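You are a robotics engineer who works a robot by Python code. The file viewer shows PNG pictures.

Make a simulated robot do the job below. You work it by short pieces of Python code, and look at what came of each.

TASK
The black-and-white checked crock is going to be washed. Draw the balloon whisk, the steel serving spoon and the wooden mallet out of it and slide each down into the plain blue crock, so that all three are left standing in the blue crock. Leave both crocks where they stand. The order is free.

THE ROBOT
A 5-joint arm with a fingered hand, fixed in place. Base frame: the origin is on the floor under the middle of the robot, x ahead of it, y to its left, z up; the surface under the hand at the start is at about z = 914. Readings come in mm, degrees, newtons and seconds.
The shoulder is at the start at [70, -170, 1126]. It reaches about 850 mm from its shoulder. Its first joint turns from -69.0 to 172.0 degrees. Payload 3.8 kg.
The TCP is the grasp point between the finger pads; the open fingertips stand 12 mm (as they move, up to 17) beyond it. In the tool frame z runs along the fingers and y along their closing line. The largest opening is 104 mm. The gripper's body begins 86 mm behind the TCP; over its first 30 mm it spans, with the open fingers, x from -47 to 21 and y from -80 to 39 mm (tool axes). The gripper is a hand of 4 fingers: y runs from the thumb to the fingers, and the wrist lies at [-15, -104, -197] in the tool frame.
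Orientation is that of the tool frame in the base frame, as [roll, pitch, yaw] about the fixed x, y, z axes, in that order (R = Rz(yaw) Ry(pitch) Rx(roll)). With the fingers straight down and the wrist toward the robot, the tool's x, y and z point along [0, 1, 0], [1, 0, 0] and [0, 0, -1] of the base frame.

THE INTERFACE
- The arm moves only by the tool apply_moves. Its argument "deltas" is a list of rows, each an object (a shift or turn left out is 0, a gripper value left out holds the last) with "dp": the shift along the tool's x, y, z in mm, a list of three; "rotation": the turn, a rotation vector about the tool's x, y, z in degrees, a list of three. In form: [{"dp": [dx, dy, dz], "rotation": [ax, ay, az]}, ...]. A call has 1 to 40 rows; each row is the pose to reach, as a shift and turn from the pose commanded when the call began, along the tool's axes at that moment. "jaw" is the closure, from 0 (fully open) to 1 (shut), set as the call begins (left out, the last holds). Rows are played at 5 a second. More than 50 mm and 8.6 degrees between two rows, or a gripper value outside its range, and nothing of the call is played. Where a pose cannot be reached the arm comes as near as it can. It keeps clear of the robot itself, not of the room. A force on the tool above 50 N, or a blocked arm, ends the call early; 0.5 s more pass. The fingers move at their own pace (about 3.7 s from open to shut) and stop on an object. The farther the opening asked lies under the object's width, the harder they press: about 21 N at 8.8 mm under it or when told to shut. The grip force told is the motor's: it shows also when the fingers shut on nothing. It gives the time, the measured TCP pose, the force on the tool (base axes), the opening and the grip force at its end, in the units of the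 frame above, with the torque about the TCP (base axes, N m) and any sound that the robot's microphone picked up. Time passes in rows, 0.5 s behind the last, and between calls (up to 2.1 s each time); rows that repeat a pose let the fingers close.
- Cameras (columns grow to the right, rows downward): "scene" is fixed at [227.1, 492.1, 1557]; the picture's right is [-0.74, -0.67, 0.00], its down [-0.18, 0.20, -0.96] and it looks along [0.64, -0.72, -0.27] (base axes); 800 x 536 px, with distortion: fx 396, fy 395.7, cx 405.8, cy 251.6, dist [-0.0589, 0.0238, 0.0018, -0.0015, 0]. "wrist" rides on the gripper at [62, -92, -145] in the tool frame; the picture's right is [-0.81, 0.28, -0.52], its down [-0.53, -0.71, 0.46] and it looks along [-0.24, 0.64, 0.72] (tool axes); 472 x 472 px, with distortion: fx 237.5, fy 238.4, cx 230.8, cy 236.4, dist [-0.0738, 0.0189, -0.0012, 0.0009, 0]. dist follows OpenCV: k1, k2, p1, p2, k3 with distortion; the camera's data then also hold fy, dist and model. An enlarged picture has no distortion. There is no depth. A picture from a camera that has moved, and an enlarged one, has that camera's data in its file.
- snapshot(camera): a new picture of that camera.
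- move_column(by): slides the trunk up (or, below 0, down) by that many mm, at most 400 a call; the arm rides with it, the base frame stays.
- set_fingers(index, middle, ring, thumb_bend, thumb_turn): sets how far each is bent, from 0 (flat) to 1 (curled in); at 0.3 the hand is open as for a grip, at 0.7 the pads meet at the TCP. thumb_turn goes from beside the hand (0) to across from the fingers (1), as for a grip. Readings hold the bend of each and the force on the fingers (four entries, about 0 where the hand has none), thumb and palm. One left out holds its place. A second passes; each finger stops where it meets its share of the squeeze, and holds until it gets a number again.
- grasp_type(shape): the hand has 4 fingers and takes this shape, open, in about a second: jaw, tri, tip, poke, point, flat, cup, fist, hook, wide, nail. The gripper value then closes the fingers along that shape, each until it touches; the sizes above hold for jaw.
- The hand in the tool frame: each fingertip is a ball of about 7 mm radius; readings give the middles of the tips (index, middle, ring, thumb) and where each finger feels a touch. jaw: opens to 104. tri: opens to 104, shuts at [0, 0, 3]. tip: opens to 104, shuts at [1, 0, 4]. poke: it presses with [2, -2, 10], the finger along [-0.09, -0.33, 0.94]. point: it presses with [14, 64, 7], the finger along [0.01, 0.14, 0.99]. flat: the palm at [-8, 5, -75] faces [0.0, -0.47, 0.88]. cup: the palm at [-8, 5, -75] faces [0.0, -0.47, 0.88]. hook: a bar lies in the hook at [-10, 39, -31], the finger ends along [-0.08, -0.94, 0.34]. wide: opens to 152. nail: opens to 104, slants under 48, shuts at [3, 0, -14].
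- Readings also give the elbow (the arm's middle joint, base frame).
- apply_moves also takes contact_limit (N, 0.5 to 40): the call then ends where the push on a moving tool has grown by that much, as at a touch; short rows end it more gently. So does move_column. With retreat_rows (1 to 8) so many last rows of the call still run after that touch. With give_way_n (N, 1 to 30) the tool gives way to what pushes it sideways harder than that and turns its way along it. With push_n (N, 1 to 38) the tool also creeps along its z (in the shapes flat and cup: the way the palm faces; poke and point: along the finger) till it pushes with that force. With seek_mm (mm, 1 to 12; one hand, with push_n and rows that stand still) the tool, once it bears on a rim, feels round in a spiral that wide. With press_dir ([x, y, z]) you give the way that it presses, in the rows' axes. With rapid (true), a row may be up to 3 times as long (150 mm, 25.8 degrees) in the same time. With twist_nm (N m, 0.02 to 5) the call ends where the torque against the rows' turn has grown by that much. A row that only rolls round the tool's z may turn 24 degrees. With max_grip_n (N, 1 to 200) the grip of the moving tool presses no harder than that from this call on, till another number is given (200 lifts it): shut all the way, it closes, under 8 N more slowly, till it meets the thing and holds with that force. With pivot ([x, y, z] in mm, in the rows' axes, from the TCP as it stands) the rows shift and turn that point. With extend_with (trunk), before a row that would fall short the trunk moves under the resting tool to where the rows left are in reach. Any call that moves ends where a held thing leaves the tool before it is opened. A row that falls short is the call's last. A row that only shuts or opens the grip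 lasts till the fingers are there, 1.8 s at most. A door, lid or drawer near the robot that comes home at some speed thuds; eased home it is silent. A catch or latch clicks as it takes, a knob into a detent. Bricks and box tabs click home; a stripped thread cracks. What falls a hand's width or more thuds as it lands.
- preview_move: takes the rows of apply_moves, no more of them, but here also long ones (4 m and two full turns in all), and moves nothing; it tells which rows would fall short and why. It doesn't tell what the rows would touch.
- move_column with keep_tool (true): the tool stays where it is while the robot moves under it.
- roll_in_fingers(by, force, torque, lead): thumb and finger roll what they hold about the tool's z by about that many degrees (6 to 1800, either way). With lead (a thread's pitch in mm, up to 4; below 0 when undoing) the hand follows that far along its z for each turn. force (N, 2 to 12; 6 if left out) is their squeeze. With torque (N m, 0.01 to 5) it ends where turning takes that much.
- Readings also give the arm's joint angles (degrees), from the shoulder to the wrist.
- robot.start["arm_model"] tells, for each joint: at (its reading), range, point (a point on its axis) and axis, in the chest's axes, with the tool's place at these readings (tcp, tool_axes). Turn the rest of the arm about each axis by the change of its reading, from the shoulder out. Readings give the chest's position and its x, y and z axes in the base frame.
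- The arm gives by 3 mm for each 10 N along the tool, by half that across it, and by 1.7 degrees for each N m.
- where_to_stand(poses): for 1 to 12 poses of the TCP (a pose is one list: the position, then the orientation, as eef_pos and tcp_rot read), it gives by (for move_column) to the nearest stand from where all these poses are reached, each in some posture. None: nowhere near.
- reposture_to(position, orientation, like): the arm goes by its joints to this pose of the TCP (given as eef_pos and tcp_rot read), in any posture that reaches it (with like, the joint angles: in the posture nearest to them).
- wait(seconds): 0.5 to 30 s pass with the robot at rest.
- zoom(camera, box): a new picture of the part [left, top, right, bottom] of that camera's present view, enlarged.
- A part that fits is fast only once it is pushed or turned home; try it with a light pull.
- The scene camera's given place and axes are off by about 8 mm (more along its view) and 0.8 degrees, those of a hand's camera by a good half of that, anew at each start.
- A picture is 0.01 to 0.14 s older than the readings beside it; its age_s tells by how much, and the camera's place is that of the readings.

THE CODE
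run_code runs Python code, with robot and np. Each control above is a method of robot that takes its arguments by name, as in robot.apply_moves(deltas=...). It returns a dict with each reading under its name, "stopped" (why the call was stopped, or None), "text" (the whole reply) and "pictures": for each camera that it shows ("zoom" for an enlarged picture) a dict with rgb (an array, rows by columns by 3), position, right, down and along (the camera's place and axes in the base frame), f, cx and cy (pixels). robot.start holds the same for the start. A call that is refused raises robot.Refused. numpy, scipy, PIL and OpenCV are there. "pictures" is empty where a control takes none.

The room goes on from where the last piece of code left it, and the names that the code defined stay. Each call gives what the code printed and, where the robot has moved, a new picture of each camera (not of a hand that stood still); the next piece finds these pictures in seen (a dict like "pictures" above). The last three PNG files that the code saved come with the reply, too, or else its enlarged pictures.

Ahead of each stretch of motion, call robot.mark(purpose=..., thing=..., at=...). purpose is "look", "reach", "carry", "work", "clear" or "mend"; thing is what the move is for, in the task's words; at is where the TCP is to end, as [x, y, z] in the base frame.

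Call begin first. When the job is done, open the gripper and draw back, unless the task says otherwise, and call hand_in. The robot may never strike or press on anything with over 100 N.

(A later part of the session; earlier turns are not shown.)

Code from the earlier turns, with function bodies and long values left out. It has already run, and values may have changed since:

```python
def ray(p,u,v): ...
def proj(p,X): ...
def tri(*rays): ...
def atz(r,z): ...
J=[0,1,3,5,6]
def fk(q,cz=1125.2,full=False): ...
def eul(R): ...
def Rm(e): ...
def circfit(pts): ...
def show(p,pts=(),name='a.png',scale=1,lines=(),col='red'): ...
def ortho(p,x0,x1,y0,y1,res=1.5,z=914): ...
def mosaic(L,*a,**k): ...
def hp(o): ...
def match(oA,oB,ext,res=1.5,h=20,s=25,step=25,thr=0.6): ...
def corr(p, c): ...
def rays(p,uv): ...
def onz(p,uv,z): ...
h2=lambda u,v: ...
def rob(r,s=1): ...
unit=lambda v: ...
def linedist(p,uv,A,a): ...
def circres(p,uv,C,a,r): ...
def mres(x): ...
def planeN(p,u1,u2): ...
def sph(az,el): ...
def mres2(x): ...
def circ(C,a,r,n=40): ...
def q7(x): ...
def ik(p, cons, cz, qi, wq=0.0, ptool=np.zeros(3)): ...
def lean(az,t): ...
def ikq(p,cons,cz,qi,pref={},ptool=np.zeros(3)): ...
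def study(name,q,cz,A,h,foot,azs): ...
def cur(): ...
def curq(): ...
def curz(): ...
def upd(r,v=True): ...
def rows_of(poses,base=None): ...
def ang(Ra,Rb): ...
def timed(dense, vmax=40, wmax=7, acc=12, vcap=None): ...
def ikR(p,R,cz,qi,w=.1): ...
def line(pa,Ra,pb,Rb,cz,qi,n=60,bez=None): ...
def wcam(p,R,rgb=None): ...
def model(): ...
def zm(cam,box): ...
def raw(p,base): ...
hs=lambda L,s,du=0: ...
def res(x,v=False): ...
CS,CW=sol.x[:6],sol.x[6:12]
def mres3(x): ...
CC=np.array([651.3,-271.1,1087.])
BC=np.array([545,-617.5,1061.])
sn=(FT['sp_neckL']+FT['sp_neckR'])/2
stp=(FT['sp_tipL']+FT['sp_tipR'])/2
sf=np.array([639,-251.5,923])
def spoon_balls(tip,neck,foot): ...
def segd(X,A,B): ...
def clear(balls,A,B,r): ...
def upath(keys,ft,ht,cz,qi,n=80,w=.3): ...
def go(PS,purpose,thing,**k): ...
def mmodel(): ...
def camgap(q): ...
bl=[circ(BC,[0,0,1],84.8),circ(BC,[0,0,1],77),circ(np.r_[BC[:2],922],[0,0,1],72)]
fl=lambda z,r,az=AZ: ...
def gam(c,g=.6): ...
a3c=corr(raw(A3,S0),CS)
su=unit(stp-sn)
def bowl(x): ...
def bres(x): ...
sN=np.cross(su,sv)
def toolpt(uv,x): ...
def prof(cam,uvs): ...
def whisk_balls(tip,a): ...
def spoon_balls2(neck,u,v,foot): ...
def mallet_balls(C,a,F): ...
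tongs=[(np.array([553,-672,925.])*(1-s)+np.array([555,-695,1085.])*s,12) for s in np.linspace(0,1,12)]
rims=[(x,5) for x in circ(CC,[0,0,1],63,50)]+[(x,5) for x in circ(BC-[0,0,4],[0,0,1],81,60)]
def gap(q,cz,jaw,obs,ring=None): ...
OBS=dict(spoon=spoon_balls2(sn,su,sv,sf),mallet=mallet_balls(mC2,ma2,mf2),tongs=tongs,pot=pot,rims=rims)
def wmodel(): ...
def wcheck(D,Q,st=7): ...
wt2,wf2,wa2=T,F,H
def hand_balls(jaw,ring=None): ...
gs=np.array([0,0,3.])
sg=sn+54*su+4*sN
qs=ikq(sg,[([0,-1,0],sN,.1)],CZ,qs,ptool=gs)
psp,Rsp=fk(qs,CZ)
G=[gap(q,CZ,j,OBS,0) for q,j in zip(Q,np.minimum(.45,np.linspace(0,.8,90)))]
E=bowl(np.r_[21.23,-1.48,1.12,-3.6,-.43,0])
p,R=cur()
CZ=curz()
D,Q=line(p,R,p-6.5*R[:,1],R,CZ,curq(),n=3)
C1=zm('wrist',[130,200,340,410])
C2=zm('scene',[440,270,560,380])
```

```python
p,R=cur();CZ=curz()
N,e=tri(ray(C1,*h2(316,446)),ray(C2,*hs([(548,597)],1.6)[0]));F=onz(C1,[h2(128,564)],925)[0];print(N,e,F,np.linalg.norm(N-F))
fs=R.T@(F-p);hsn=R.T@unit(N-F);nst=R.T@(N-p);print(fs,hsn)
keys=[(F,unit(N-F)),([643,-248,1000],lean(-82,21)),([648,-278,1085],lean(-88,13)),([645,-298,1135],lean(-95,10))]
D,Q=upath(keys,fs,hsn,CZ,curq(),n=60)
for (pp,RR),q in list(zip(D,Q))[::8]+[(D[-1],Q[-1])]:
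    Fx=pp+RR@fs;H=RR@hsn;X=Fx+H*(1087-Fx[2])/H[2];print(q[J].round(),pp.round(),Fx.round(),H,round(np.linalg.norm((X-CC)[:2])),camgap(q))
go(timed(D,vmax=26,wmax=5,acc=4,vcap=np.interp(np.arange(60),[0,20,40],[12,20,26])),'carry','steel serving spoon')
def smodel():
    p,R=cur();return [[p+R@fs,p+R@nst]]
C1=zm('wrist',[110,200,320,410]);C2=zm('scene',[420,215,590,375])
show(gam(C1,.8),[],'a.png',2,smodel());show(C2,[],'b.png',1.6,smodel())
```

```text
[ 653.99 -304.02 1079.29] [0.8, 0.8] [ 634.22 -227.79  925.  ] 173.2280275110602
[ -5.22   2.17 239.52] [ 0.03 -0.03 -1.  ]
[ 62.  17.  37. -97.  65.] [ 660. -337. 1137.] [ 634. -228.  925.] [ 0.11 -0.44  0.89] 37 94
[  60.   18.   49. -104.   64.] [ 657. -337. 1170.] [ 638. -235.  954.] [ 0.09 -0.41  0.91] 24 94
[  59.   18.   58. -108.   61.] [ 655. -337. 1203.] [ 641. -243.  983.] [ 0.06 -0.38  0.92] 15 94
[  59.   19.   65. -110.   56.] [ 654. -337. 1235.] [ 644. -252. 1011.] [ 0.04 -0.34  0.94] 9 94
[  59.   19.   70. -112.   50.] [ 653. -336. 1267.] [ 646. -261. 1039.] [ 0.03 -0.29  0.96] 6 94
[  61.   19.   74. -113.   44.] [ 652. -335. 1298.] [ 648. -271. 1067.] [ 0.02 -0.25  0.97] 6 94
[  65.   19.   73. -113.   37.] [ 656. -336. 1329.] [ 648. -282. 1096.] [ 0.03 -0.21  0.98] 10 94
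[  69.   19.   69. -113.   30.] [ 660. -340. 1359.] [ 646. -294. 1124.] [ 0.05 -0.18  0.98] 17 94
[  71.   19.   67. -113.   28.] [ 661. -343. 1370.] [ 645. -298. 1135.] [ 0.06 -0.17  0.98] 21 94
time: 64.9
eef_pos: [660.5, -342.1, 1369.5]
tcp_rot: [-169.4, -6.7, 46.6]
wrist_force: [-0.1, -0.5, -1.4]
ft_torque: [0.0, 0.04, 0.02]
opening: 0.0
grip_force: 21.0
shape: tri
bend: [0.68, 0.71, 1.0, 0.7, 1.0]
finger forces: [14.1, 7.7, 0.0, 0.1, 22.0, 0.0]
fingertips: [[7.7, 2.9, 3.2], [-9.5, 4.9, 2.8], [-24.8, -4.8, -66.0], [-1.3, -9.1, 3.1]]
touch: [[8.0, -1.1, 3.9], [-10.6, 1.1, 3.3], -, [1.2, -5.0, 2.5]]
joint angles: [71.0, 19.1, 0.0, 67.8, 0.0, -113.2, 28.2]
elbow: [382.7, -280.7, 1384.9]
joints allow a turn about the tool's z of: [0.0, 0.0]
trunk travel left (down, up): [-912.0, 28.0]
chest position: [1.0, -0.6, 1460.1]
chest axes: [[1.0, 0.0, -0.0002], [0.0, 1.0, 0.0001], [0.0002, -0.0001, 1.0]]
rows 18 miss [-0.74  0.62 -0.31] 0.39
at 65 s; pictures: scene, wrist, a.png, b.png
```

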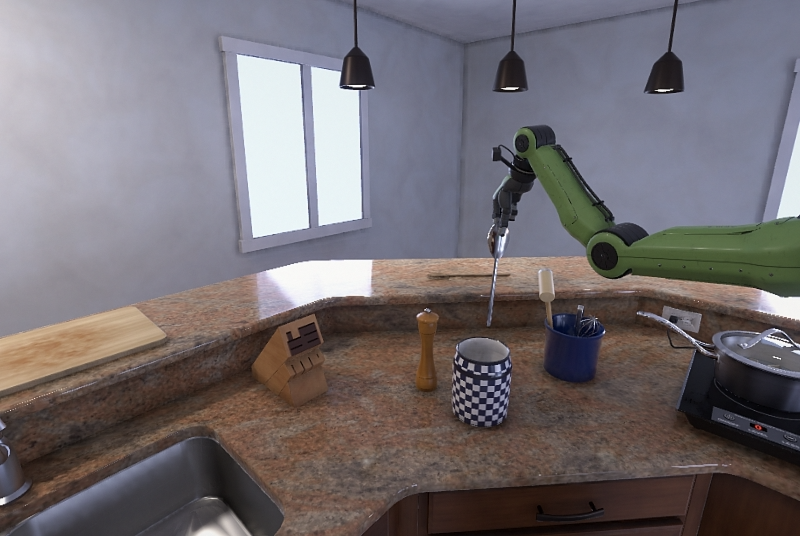

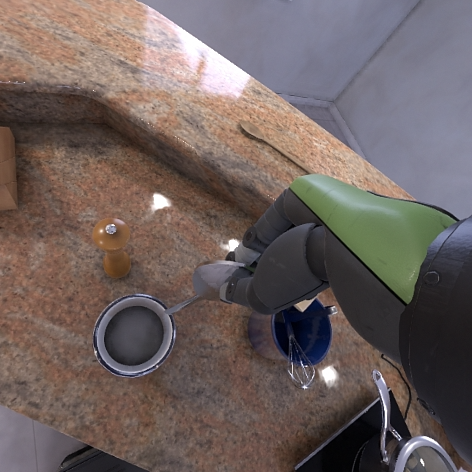

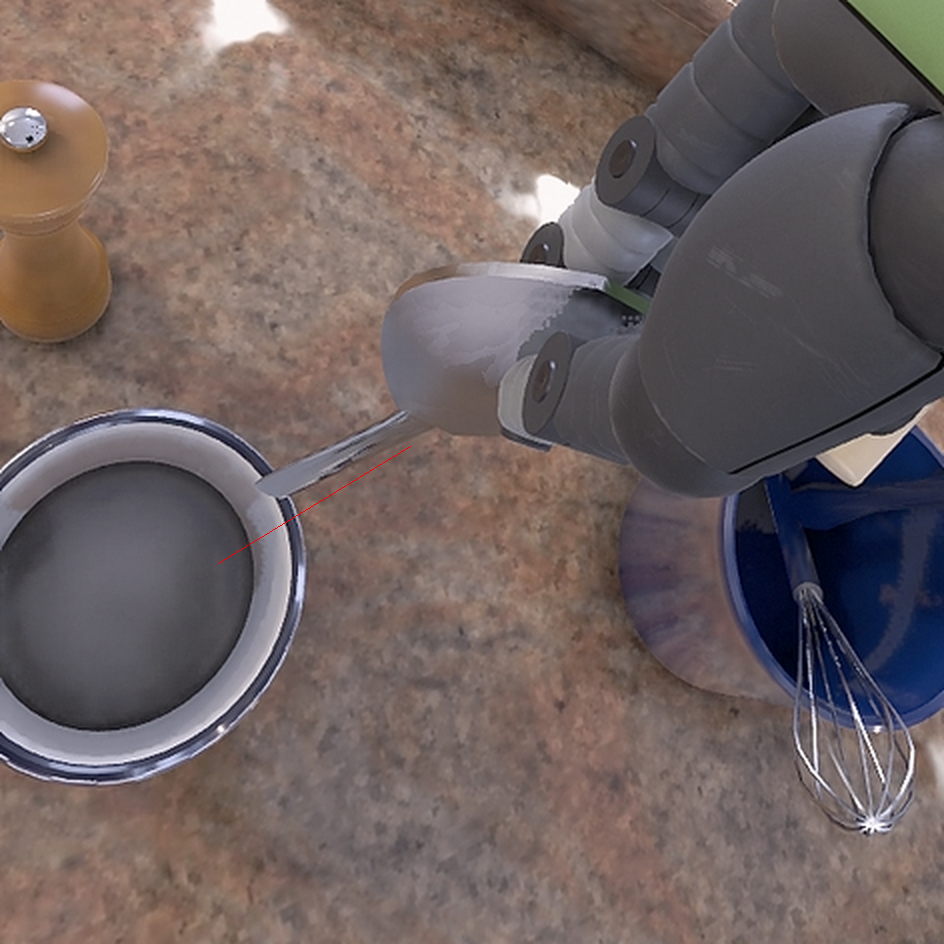

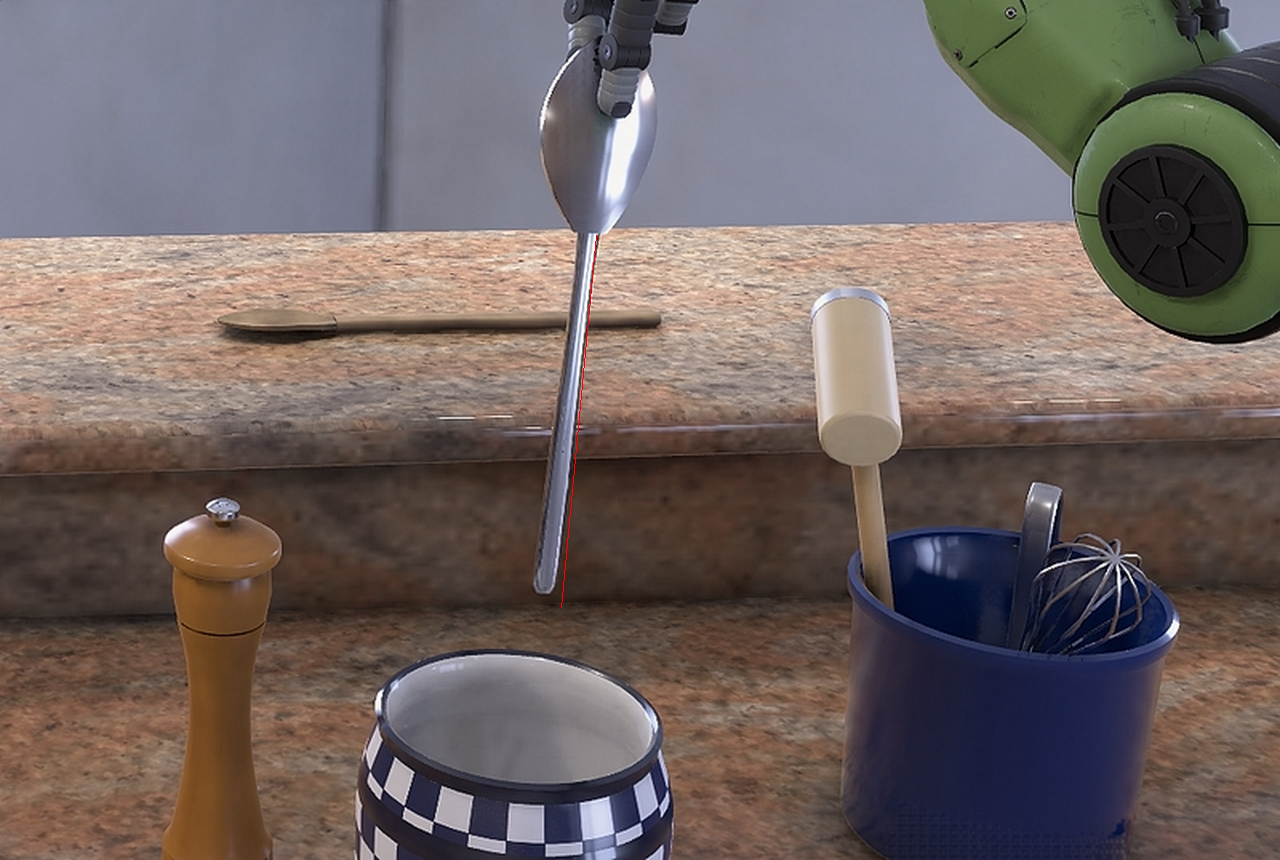

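```python
p,R=cur();CZ=curz()
F,e=tri(ray(C1,*h2(262,489)),ray(C2,*hs([(544,592)],1.6)[0]));N,e2=tri(ray(C1,*h2(422,420)),ray(C2,*hs([(588,233)],1.6)[0]));print(F,e,N,e2,np.linalg.norm(N-F))
fs=R.T@(F-p);hsn=R.T@unit(N-F);nst=R.T@(N-p);print(fs,hsn,nst)
Wn=corr(seen['wrist'],CW)
pt_,e=tri(ray(Wn,376,371),ray(a3c,172,73));pr_,e2=tri(ray(Wn,391,455),ray(a3c,428,196));print('pot',pt_,e,pr_,e2)
print('whisk',tri(ray(C1,*h2(873,824)),ray(C2,*hs([(1115,556)],1.6)[0])),wt2)
O4=dict(mallet=OBS['mallet'],tongs=tongs,whisk=OBS['whisk'],rims=rims,pot=[(pt_+(pr_-pt_)*s,20) for s in np.linspace(.05,1,10)]+[(np.array([105,-715,1050.]),135)])
def scheck(D,Q,st=7,jaw=1):
  for (pp,RR),q in list(zip(D,Q))[::st]+[(D[-1],Q[-1])]:
    F=pp+RR@fs;H=RR@hsn;sb=spoon_balls2(pp+RR@nst,H,unit(RR[:,0]-H*(H@RR[:,0])),F)
    o=np.array([b[0] for b in sb]);ro=np.array([b[1] for b in sb])
    cl={k:int(min((np.linalg.norm(o-c,axis=1)-ro).min()-r for c,r in O4[k])) for k in O4}
    print(q[J].round(),pp.round(),F.round(),H,'face',round(np.degrees(np.arctan2(RR[1,1],RR[0,1]))%360),cl,min(gap(q,CZ,jaw,O4,0).values()))
az=208
keys=[(F,unit(N-F)),([600,-420,1172],lean(-150,6)),([538,-540,1165],lean(180,9)),([514,-612,1122],lean(200,9)),(fl(1085,42,az),lean(az,9))]
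D,Q=upath(keys,fs,hsn,CZ,curq(),n=80);scheck(D,Q)
keys=[(fl(1085,42,az),D[-1][1]@hsn),(fl(1000,44,az),lean(az,10)),(fl(924,46,az),lean(az,11))]
D2,Q2=upath(keys,fs,hsn,CZ,Q[-1],n=40);scheck(D2,Q2,10,.5)
```

```text
[ 665.98 -317.98 1128.57] [0.3, 0.3] [ 660.93 -330.7  1304.46] [0.8, 0.8] 176.4142578310237
[ -6.96  32.1  239.96] [ 0.04 -0.16 -0.99] [ 0.93  4.68 65.86]
pot [ 401.69 -724.27 1105.79] [3.4, 3.4] [ 204.84 -725.81 1049.49] [1.1, 1.1]
whisk (array([ 468.15, -512.33, 1140.68]), [0.1, 0.1]) [ 468.22 -513.09 1139.7 ]
[  71.   19.   67. -113.   28.] [ 661. -342. 1370.] [ 666. -318. 1129.] [-0.03 -0.07  1.  ] face 318 {'mallet': 211, 'tongs': 378, 'whisk': 251, 'rims': 33, 'pot': 465} 261
[  76.   21.   60. -113.   23.] [ 656. -369. 1387.] [ 647. -345. 1146.] [ 0.03 -0.07  1.  ] face 319 {'mallet': 182, 'tongs': 350, 'whisk': 220, 'rims': 50, 'pot': 434} 257
[  80.   24.   54. -113.   20.] [ 645. -399. 1401.] [ 629. -372. 1161.] [ 0.06 -0.08  0.99] face 318 {'mallet': 153, 'tongs': 322, 'whisk': 190, 'rims': 74, 'pot': 403} 250
[  83.   27.   51. -113.   19.] [ 630. -431. 1410.] [ 611. -401. 1170.] [ 0.07 -0.1   0.99] face 316 {'mallet': 124, 'tongs': 294, 'whisk': 160, 'rims': 100, 'pot': 371} 241
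[  83.   31.   49. -113.   19.] [ 614. -463. 1411.] [ 594. -430. 1172.] [ 0.08 -0.11  0.99] face 313 {'mallet': 96, 'tongs': 264, 'whisk': 130, 'rims': 125, 'pot': 338} 228
[  83.   34.   49. -113.   20.] [ 595. -495. 1410.] [ 577. -461. 1171.] [ 0.08 -0.11  0.99] face 309 {'mallet': 70, 'tongs': 233, 'whisk': 99, 'rims': 128, 'pot': 303} 216
[  82.   38.   49. -113.   21.] [ 575. -527. 1409.] [ 560. -493. 1169.] [ 0.06 -0.11  0.99] face 303 {'mallet': 51, 'tongs': 201, 'whisk': 71, 'rims': 110, 'pot': 268} 209
[  81.   41.   50. -113.   25.] [ 554. -558. 1406.] [ 545. -524. 1167.] [ 0.04 -0.11  0.99] face 297 {'mallet': 44, 'tongs': 172, 'whisk': 51, 'rims': 100, 'pot': 234} 204
[  79.   45.   52. -113.   31.] [ 533. -587. 1401.] [ 533. -555. 1161.] [ 0.01 -0.1   0.99] face 289 {'mallet': 50, 'tongs': 144, 'whisk': 42, 'rims': 95, 'pot': 202} 203
[  75.   48.   53. -113.   42.] [ 510. -617. 1384.] [ 522. -585. 1145.] [-0.03 -0.11  0.99] face 275 {'mallet': 67, 'tongs': 112, 'whisk': 40, 'rims': 86, 'pot': 169} 199
[  72.   51.   52. -113.   56.] [ 490. -642. 1361.] [ 514. -612. 1122.] [-0.08 -0.11  0.99] face 259 {'mallet': 88, 'tongs': 82, 'whisk': 46, 'rims': 71, 'pot': 142} 197
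[  69.   52.   49. -113.   70.] [ 476. -658. 1333.] [ 509. -632. 1094.] [-0.11 -0.09  0.99] face 245 {'mallet': 98, 'tongs': 61, 'whisk': 52, 'rims': 46, 'pot': 121} 191
[  68.   53.   49. -113.   74.] [ 473. -662. 1323.] [ 508. -637. 1085.] [-0.12 -0.09  0.99] face 240 {'mallet': 99, 'tongs': 57, 'whisk': 53, 'rims': 38, 'pot': 115} 188
[  68.   53.   49. -113.   74.] [ 473. -662. 1323.] [ 508. -637. 1085.] [-0.12 -0.09  0.99] face 240 {'mallet': 99, 'tongs': 57, 'whisk': 53, 'rims': 38, 'pot': 115} 180
[  66.   51.   44. -113.   88.] [ 469. -661. 1282.] [ 507. -638. 1044.] [-0.13 -0.09  0.99] face 226 {'mallet': 92, 'tongs': 52, 'whisk': 34, 'rims': 25, 'pot': 108} 151
[  66.   50.   35. -112.  107.] [ 463. -657. 1240.] [ 506. -638. 1003.] [-0.15 -0.08  0.99] face 207 {'mallet': 85, 'tongs': 48, 'whisk': 27, 'rims': 17, 'pot': 99} 113
[  68.   49.   24. -106.  115.] [ 460. -657. 1199.] [ 505. -639.  961.] [-0.16 -0.08  0.98] face 197 {'mallet': 78, 'tongs': 44, 'whisk': 33, 'rims': 8, 'pot': 88} 77
[ 69.  48.  15. -98. 116.] [ 457. -659. 1161.] [ 504. -639.  924.] [-0.17 -0.09  0.98] face 197 {'mallet': 73, 'tongs': 41, 'whisk': 41, 'rims': 0, 'pot': 72} 49
at 65 s; pictures: none, as the robot has not moved
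```

```python
az=214
keys=[(F,unit(N-F)),([600,-420,1172],lean(-120,7)),([538,-540,1168],lean(-120,8)),([514,-614,1124],lean(222,9)),(fl(1085,44,az),lean(az+4,9))]
D,Q=upath(keys,fs,hsn,CZ,curq(),n=80);scheck(D,Q,16)
go(timed(D,vmax=28,wmax=5,acc=5),'carry','steel serving spoon')
C1=zm('wrist',[60,200,290,430]);C2=zm('scene',[520,225,690,390])
show(gam(C1,.7),[],'a.png',2,smodel()+bl);show(C2,[],'b.png',1.6,smodel())
```

```text
[  71.   19.   67. -113.   28.] [ 661. -342. 1370.] [ 666. -318. 1129.] [-0.03 -0.07  1.  ] face 318 {'mallet': 211, 'tongs': 378, 'whisk': 251, 'rims': 33, 'pot': 465} 261
[  82.   26.   52. -113.   23.] [ 639. -416. 1403.] [ 624. -381. 1164.] [ 0.06 -0.12  0.99] face 314 {'mallet': 144, 'tongs': 314, 'whisk': 181, 'rims': 81, 'pot': 394} 243
[  84.   34.   47. -113.   25.] [ 597. -495. 1409.] [ 583. -449. 1172.] [ 0.06 -0.16  0.99] face 304 {'mallet': 80, 'tongs': 245, 'whisk': 111, 'rims': 136, 'pot': 317} 214
[  83.   43.   47. -113.   30.] [ 546. -571. 1407.] [ 545. -524. 1169.] [ 0.01 -0.17  0.99] face 290 {'mallet': 44, 'tongs': 174, 'whisk': 52, 'rims': 102, 'pot': 235} 205
[  76.   50.   50. -113.   48.] [ 499. -632. 1380.] [ 520. -593. 1142.] [-0.07 -0.14  0.99] face 267 {'mallet': 72, 'tongs': 104, 'whisk': 43, 'rims': 86, 'pot': 162} 204
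[  69.   53.   46. -111.   72.] [ 473. -668. 1323.] [ 509. -642. 1085.] [-0.12 -0.1   0.99] face 242 {'mallet': 101, 'tongs': 53, 'whisk': 57, 'rims': 36, 'pot': 113} 189
time: 70.4
eef_pos: [473.9, -669.4, 1321.3]
tcp_rot: [-162.6, -6.0, -29.5]
wrist_force: [-0.6, 0.0, -0.2]
ft_torque: [0.02, 0.04, 0.04]
opening: 0.0
grip_force: 20.8
shape: tri
bend: [0.69, 0.7, 1.0, 0.7, 1.0]
finger forces: [13.5, 9.7, 0.0, 0.0, 21.9, 0.0]
fingertips: [[8.9, 2.5, 3.7], [-9.0, 6.4, 2.0], [-24.8, -4.8, -66.0], [-1.3, -9.1, 3.1]]
touch: [[9.6, -0.6, 3.8], [-11.1, 1.8, 2.5], -, [0.5, -3.8, 2.2]]
joint angles: [69.2, 52.8, 0.0, 45.8, 0.0, -110.5, 71.4]
elbow: [273.7, -440.1, 1414.6]
joints allow a turn about the tool's z of: [0.0, 0.0]
trunk travel left (down, up): [-912.0, 28.0]
chest position: [1.0, -0.9, 1460.1]
chest axes: [[1.0, 0.0, -0.0001], [0.0, 1.0, 0.0003], [0.0001, -0.0003, 1.0]]
rows 25 miss [ 1.2  -1.06 -1.79] 0.47
at 70 s; pictures: scene, wrist, a.png, b.png
```

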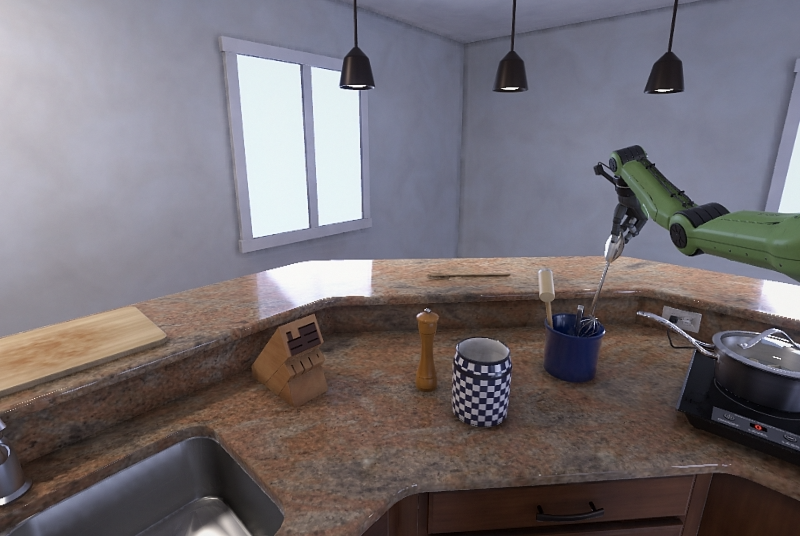

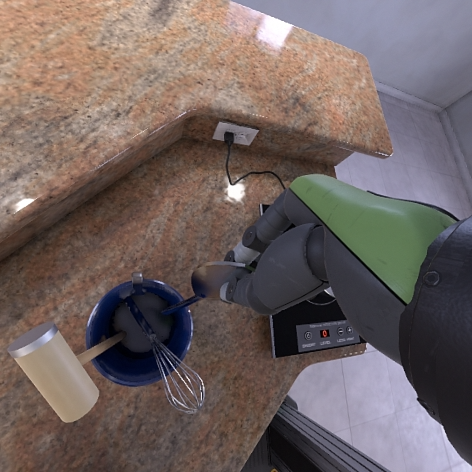

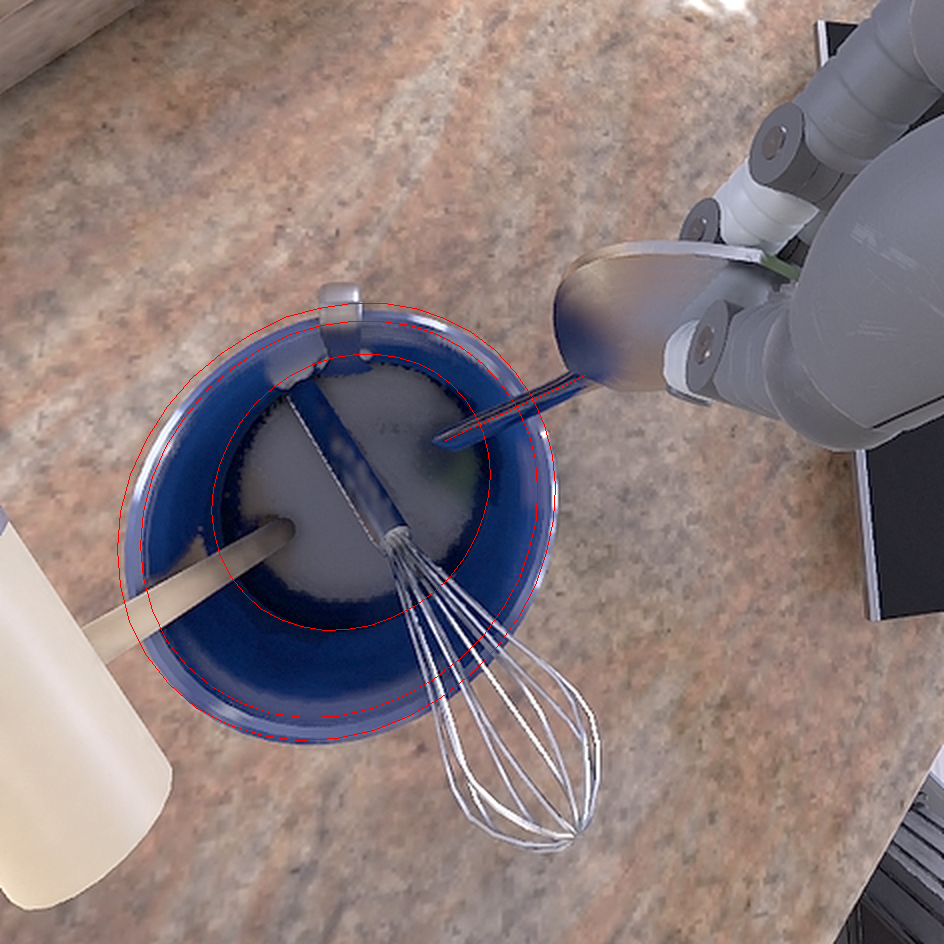

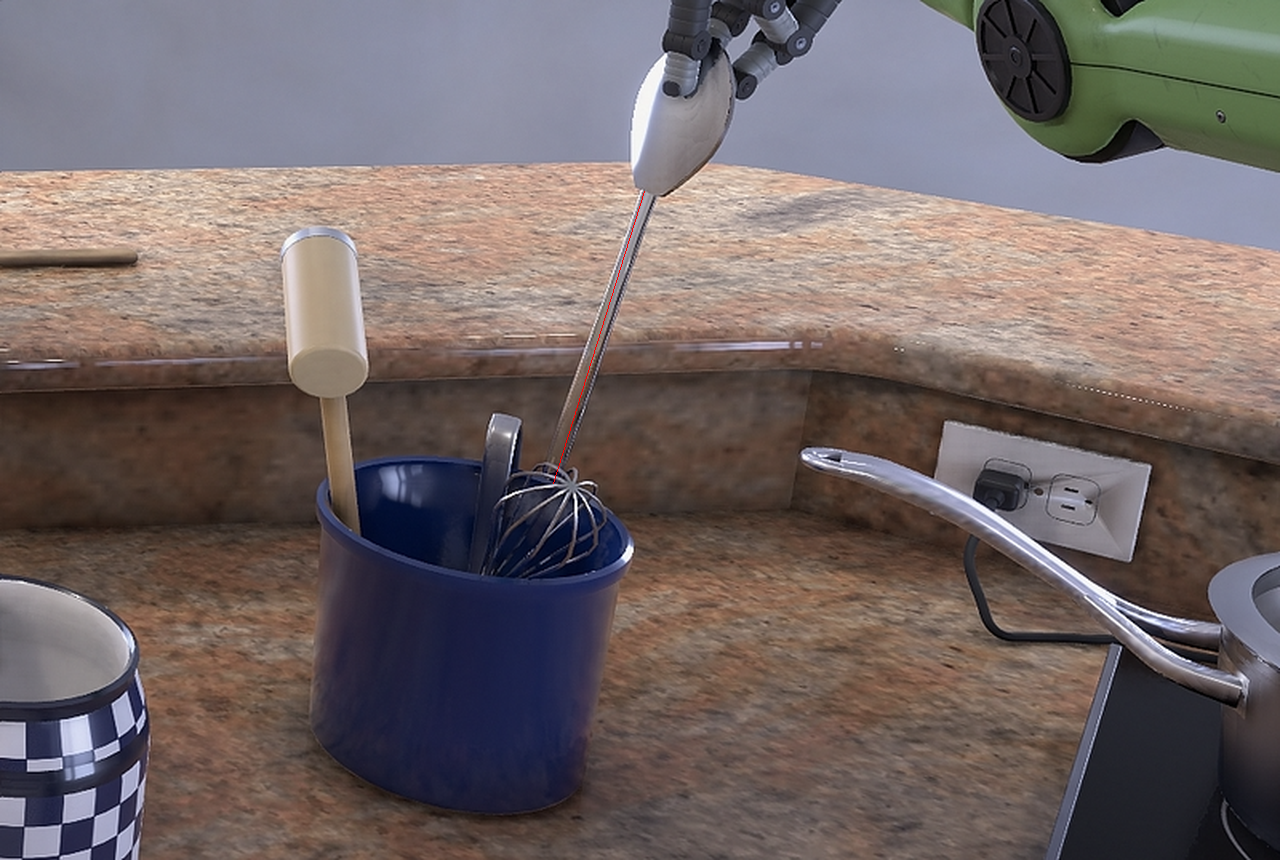

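```python
p,R=cur();CZ=curz();az=212
keys=[(p+R@fs,R@hsn),(fl(1005,46,az),lean(az+3,9.5)),(fl(935,49,az),lean(az,10))]
D,Q=upath(keys,fs,hsn,CZ,curq(),n=60);scheck(D,Q,15)
r=go(timed(D,vmax=22,wmax=4.5,acc=5),'carry','steel serving spoon')
p,R=cur();print(p+R@fs,R@hsn)
if r and r['stopped'] is None:
    D,Q=upath([(p+R@fs,R@hsn),(fl(920,49.5,az),lean(az,10))],fs,hsn,CZ,curq(),n=8)
    go(D[1:],'carry','steel serving spoon',contact_limit=1.5)
p,R=cur();F=p+R@fs;H=R@hsn;print(F,H,np.linalg.norm((F+H*(1061-F[2])/H[2]-BC)[:2]))
C1=zm('wrist',[30,190,300,460]);C2=zm('scene',[520,260,680,390])
show(gam(C1,.7),[],'a.png',2,smodel()+bl);show(C2,[],'b.png',1.6,smodel())
```

```text
[  69.   53.   46. -110.   71.] [ 474. -669. 1321.] [ 510. -642. 1083.] [-0.12 -0.1   0.99] face 242 {'mallet': 100, 'tongs': 51, 'whisk': 57, 'rims': 36, 'pot': 113} 187
[  66.   52.   42. -111.   84.] [ 470. -667. 1284.] [ 508. -642. 1046.] [-0.13 -0.1   0.99] face 230 {'mallet': 94, 'tongs': 49, 'whisk': 38, 'rims': 24, 'pot': 106} 167
[  65.   51.   37. -109.   95.] [ 467. -665. 1246.] [ 506. -642. 1008.] [-0.13 -0.1   0.99] face 218 {'mallet': 88, 'tongs': 46, 'whisk': 30, 'rims': 16, 'pot': 98} 134
[  66.   49.   29. -105.  104.] [ 464. -664. 1208.] [ 505. -642.  970.] [-0.14 -0.09  0.99] face 210 {'mallet': 82, 'tongs': 43, 'whisk': 34, 'rims': 8, 'pot': 90} 100
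[ 66.  49.  21. -99. 108.] [ 461. -665. 1173.] [ 503. -643.  935.] [-0.15 -0.09  0.98] face 206 {'mallet': 76, 'tongs': 41, 'whisk': 41, 'rims': 0, 'pot': 79} 69
time: 74.1
eef_pos: [461.6, -664.6, 1173.3]
tcp_rot: [-161.2, -1.5, -64.8]
wrist_force: [-0.9, 0.0, -1.2]
ft_torque: [-0.01, 0.05, -0.03]
opening: 0.0
grip_force: 21.1
shape: tri
bend: [0.69, 0.7, 1.0, 0.7, 1.0]
finger forces: [13.6, 10.5, 0.0, 0.0, 21.7, 0.1]
fingertips: [[9.8, 3.2, 3.5], [-9.0, 6.4, 2.0], [-24.8, -4.8, -66.0], [-0.4, -8.9, 3.0]]
touch: [[10.7, -0.4, 4.9], [-9.8, 2.2, 3.6], -, [1.3, -5.4, 3.1]]
joint angles: [66.0, 48.6, 0.0, 21.9, 0.0, -99.9, 108.4]
elbow: [288.2, -420.8, 1395.4]
joints allow a turn about the tool's z of: [0.0, 0.0]
trunk travel left (down, up): [-912.0, 28.0]
chest position: [0.9, -1.0, 1460.1]
chest axes: [[1.0, 0.0, -0.0001], [0.0, 1.0, 0.0004], [0.0001, -0.0004, 1.0]]
rows 14 miss [0.39 0.04 0.76] 0.25
[ 503.76 -643.94  935.7 ] [-0.15 -0.09  0.99]
time: 76.0
eef_pos: [461.7, -665.4, 1158.7]
tcp_rot: [-161.1, -1.6, -64.3]
wrist_force: [0.8, 0.2, -0.4]
ft_torque: [0.01, -0.04, -0.02]
opening: 0.0
grip_force: 21.0
shape: tri
bend: [0.69, 0.7, 1.0, 0.7, 1.0]
finger forces: [13.6, 10.3, 0.0, 0.1, 21.6, 0.0]
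fingertips: [[9.8, 3.2, 3.5], [-9.2, 5.5, 3.9], [-24.8, -4.8, -66.0], [-0.4, -8.9, 3.0]]
touch: [[9.8, -1.6, 3.4], [-9.8, 1.7, 3.5], -, [1.5, -3.6, 4.0]]
joint angles: [66.0, 48.3, 0.0, 19.1, 0.0, -96.8, 108.2]
elbow: [286.3, -422.9, 1393.6]
joints allow a turn about the tool's z of: [0.0, 0.0]
trunk travel left (down, up): [-912.0, 28.0]
chest position: [1.0, -1.0, 1460.1]
chest axes: [[1.0, 0.0, -0.0002], [0.0, 1.0, 0.0004], [0.0002, -0.0004, 1.0]]
rows 7 miss [ 0.97 -0.49  1.17] 0.12
[ 504.23 -644.57  921.18] [-0.15 -0.09  0.98] 73.5490674472452
at 76 s; pictures: scene, wrist, a.png, b.png
```

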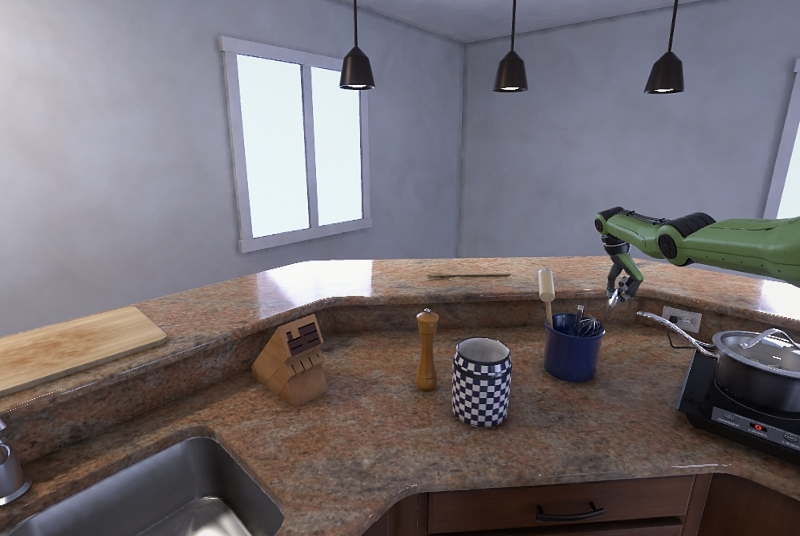

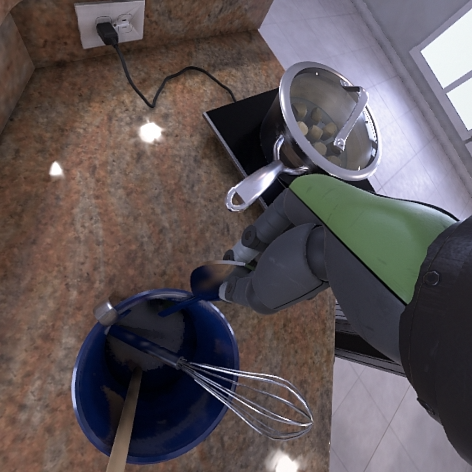

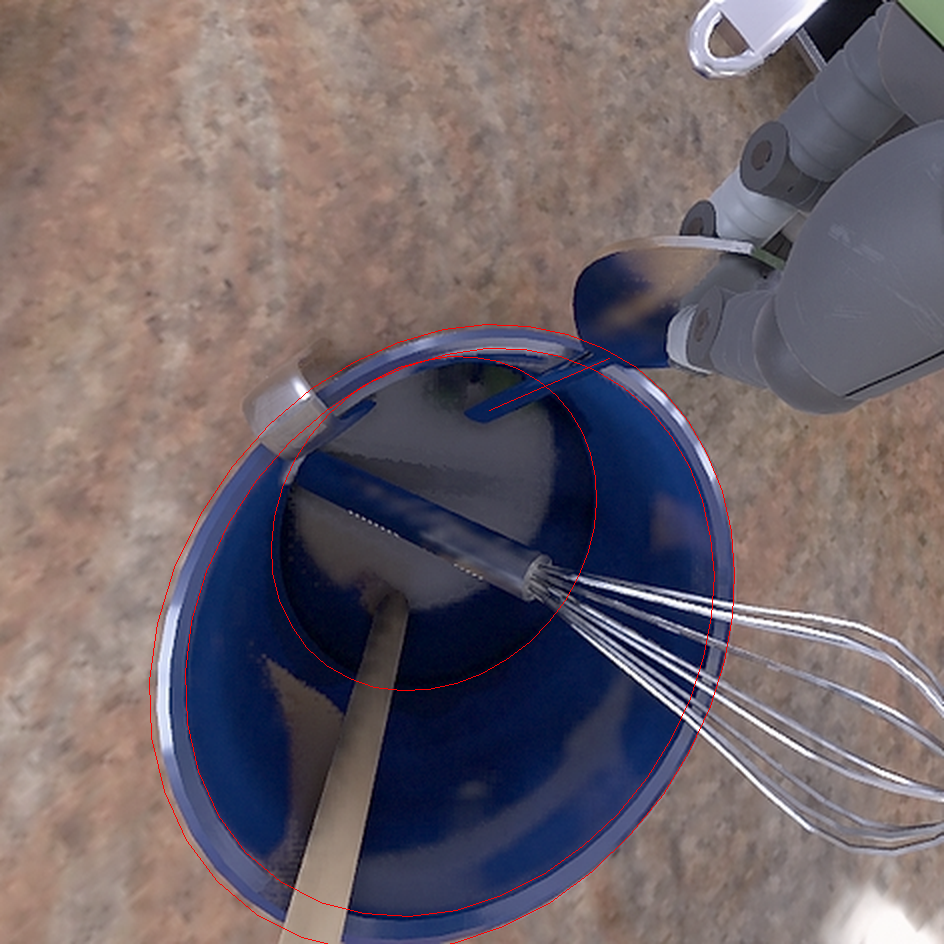

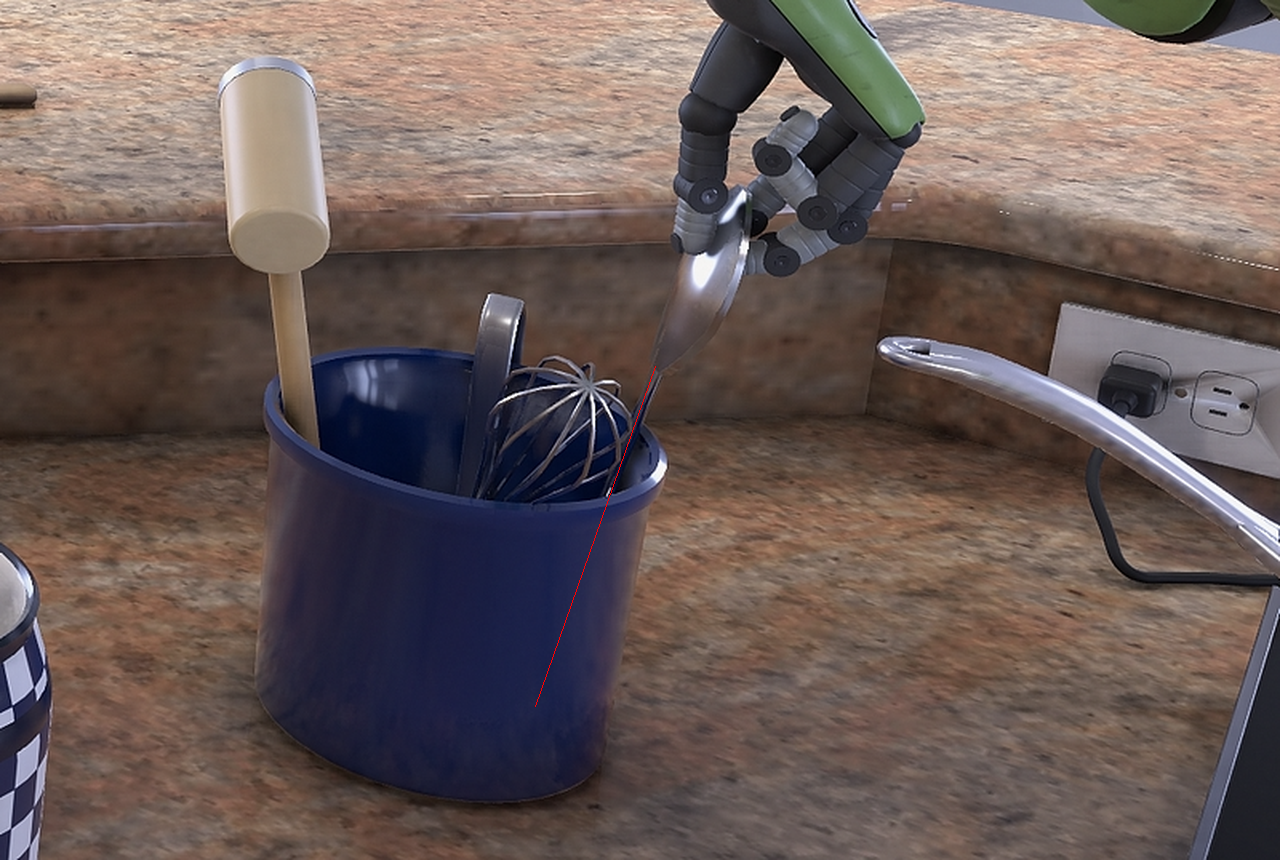

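```python
p,R=cur();F=p+R@fs
D,Q=upath([(F,R@hsn),(F+[0,0,-6],R@hsn)],fs,hsn,CZ,curq(),n=5)
go(D[1:],'carry','steel serving spoon',contact_limit=1.5)
p,R=cur();F=p+R@fs;H=R@hsn;print(F,H,np.linalg.norm((F+H*(1061-F[2])/H[2]-BC)[:2]))
C1=zm('wrist',[120,230,260,370]);C2=zm('scene',[560,265,660,355])
show(gam(C1,.6),[],'a.png',2,smodel());show(C2,[],'b.png',1.6,smodel())
```

```text
time: 77.3
eef_pos: [462.2, -666.8, 1156.8]
tcp_rot: [-161.1, -1.6, -63.6]
wrist_force: [0.8, 0.5, -0.5]
ft_torque: [0.03, -0.01, -0.02]
opening: 0.0
grip_force: 20.8
shape: tri
bend: [0.68, 0.7, 1.0, 0.7, 1.0]
finger forces: [14.0, 10.5, 0.0, 0.1, 22.4, 0.0]
fingertips: [[9.8, 3.2, 3.5], [-9.2, 5.5, 3.9], [-24.8, -4.8, -66.0], [1.3, -8.9, 3.3]]
touch: [[11.6, -1.4, 4.9], [-10.0, 2.2, 3.4], -, [0.9, -4.3, 3.1]]
joint angles: [66.0, 48.3, 0.0, 18.7, 0.0, -96.2, 107.4]
elbow: [286.3, -422.9, 1393.6]
joints allow a turn about the tool's z of: [0.0, 0.0]
trunk travel left (down, up): [-912.0, 28.0]
chest position: [1.2, -1.2, 1460.1]
chest axes: [[1.0, 0.0, -0.0003], [0.0, 1.0, 0.0006], [0.0003, -0.0006, 1.0]]
stopped in row 4: the force on the tool changed by as much as was asked; the commanded pose now lies on the row's line, as far along as the tool got
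rows 4 miss [ 0.49 -1.34  4.1 ] 0.27
[ 504.47 -645.45  919.28] [-0.15 -0.09  0.98] 74.17349187438458
at 77 s; pictures: scene, wrist, a.png, b.png
```

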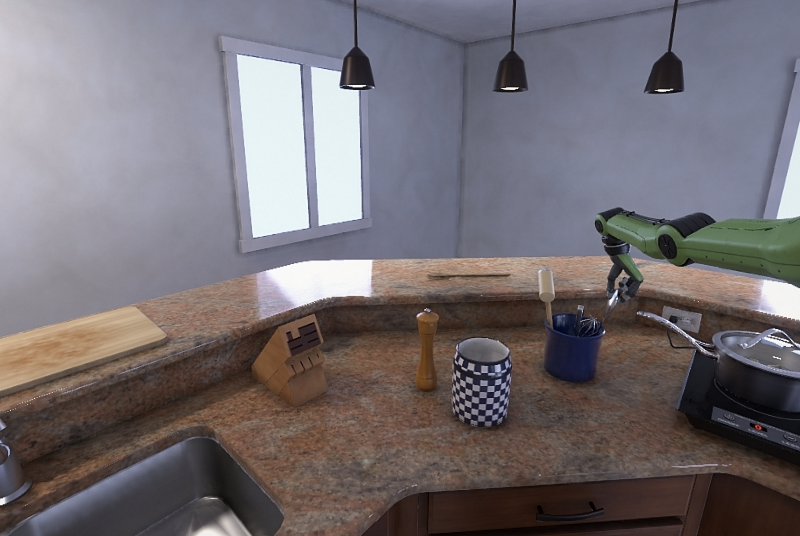

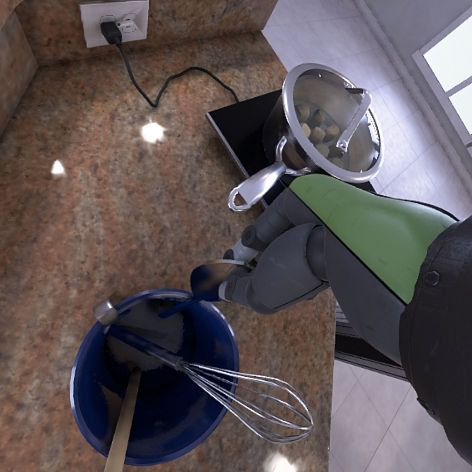

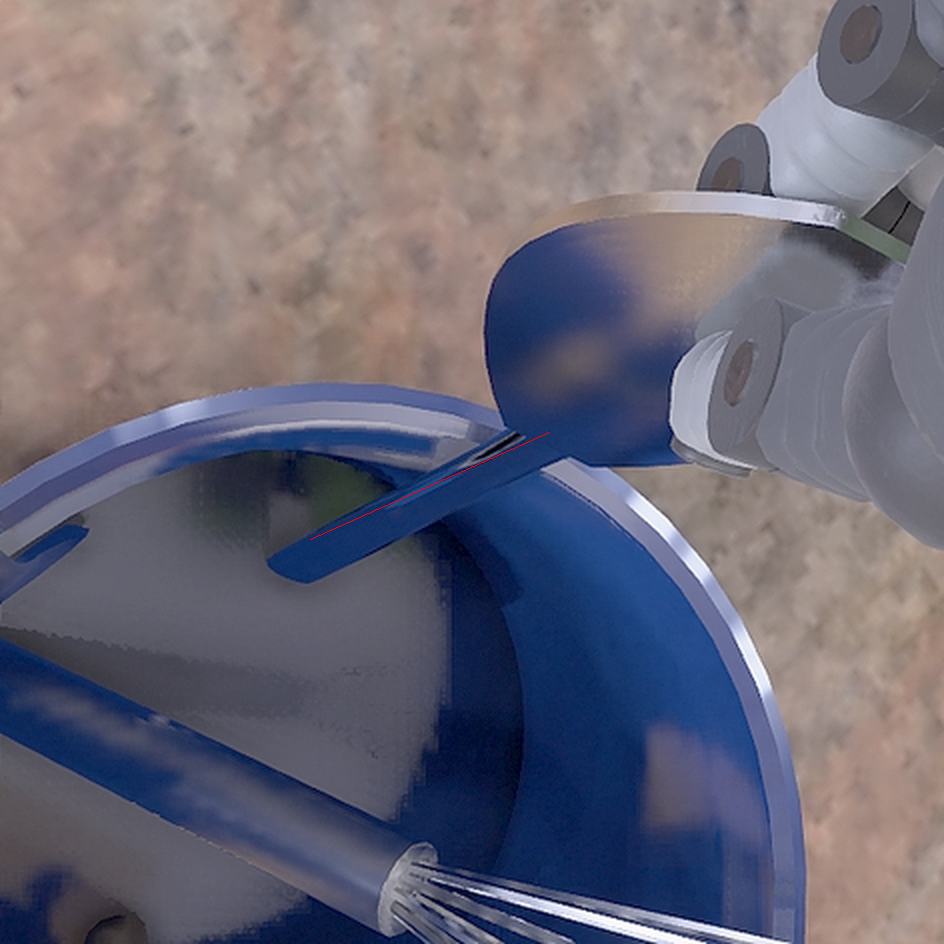

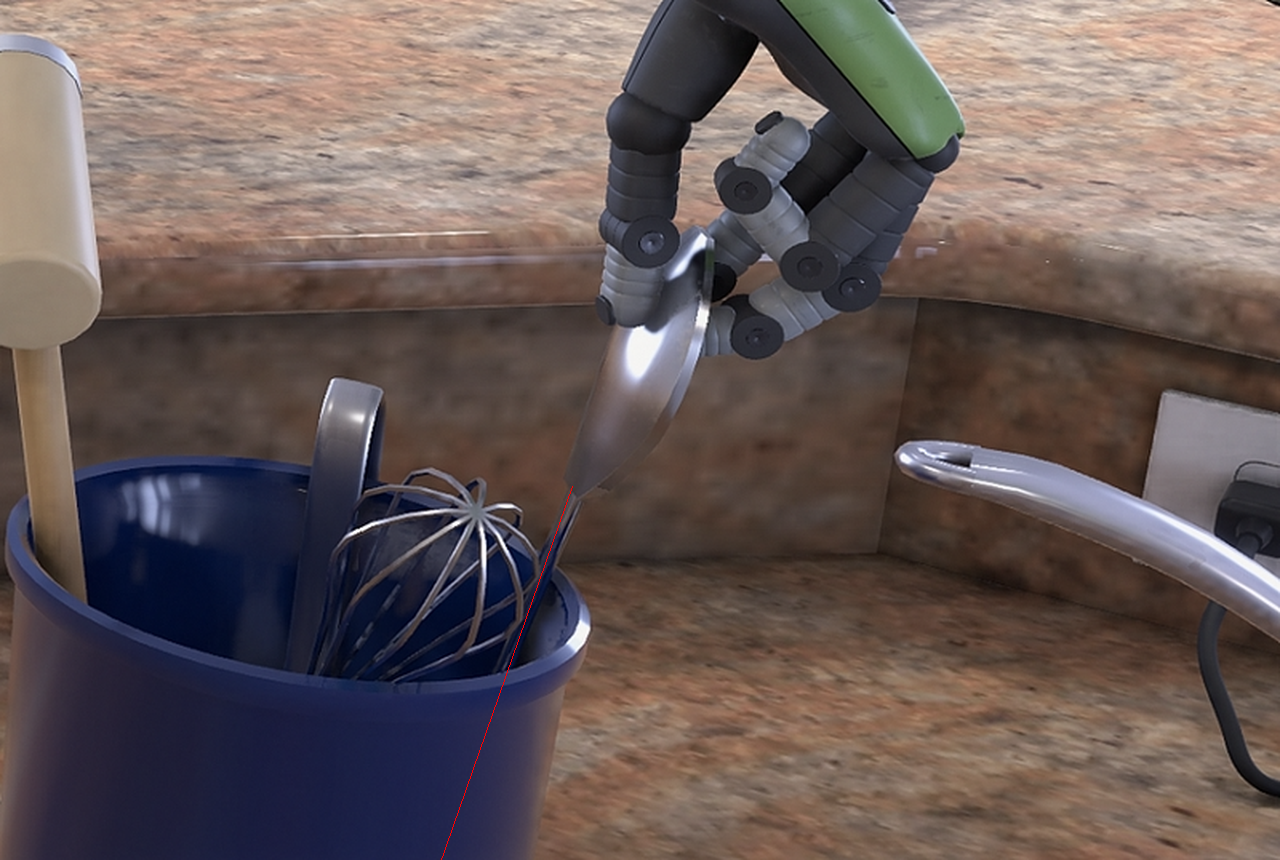

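```python
p,R=cur();print(gap(curq(),CZ,.35,O4,0))
robot.mark(purpose='clear',thing='steel serving spoon',at=[float(x) for x in p])
r=upd(robot.apply_moves(deltas=[{}]*5,jaw=0.38))
C1=zm('wrist',[30,190,300,460]);C2=zm('scene',[520,260,680,390])
show(gam(C1,.7),[],'a.png',2,smodel());show(C2,[],'b.png',1.6,smodel())
```

```text
{'mallet': 114, 'tongs': 91, 'whisk': 92, 'rims': 86, 'pot': 37}
time: 79.7
eef_pos: [462.7, -666.2, 1156.3]
tcp_rot: [-161.1, -1.7, -63.6]
wrist_force: [0.0, 0.6, -0.7]
mean force: [0.07, 0.01, -0.15]
ft_torque: [-0.01, 0.0, 0.02]
opening: 63.9
grip_force: 0.0
shape: tri
bend: [0.45, 0.45, 0.95, 0.46, 0.99]
finger forces: [0.1, 0.0, 0.1, 0.0, 0.0, 0.0]
fingertips: [[9.2, 38.5, 4.2], [-7.8, 38.6, 3.8], [-25.5, -7.3, -55.8], [0.2, -40.0, 3.2]]
joint angles: [65.9, 48.3, 0.0, 18.7, 0.0, -96.1, 107.5]
elbow: [286.3, -422.9, 1393.6]
joints allow a turn about the tool's z of: [0.0, 0.0]
trunk travel left (down, up): [-912.0, 28.0]
chest position: [0.9, -0.8, 1460.1]
chest axes: [[1.0, 0.0, 0.0], [0.0, 1.0, 0.0003], [0.0, -0.0003, 1.0]]
at 80 s; pictures: scene, wrist, a.png, b.png
```

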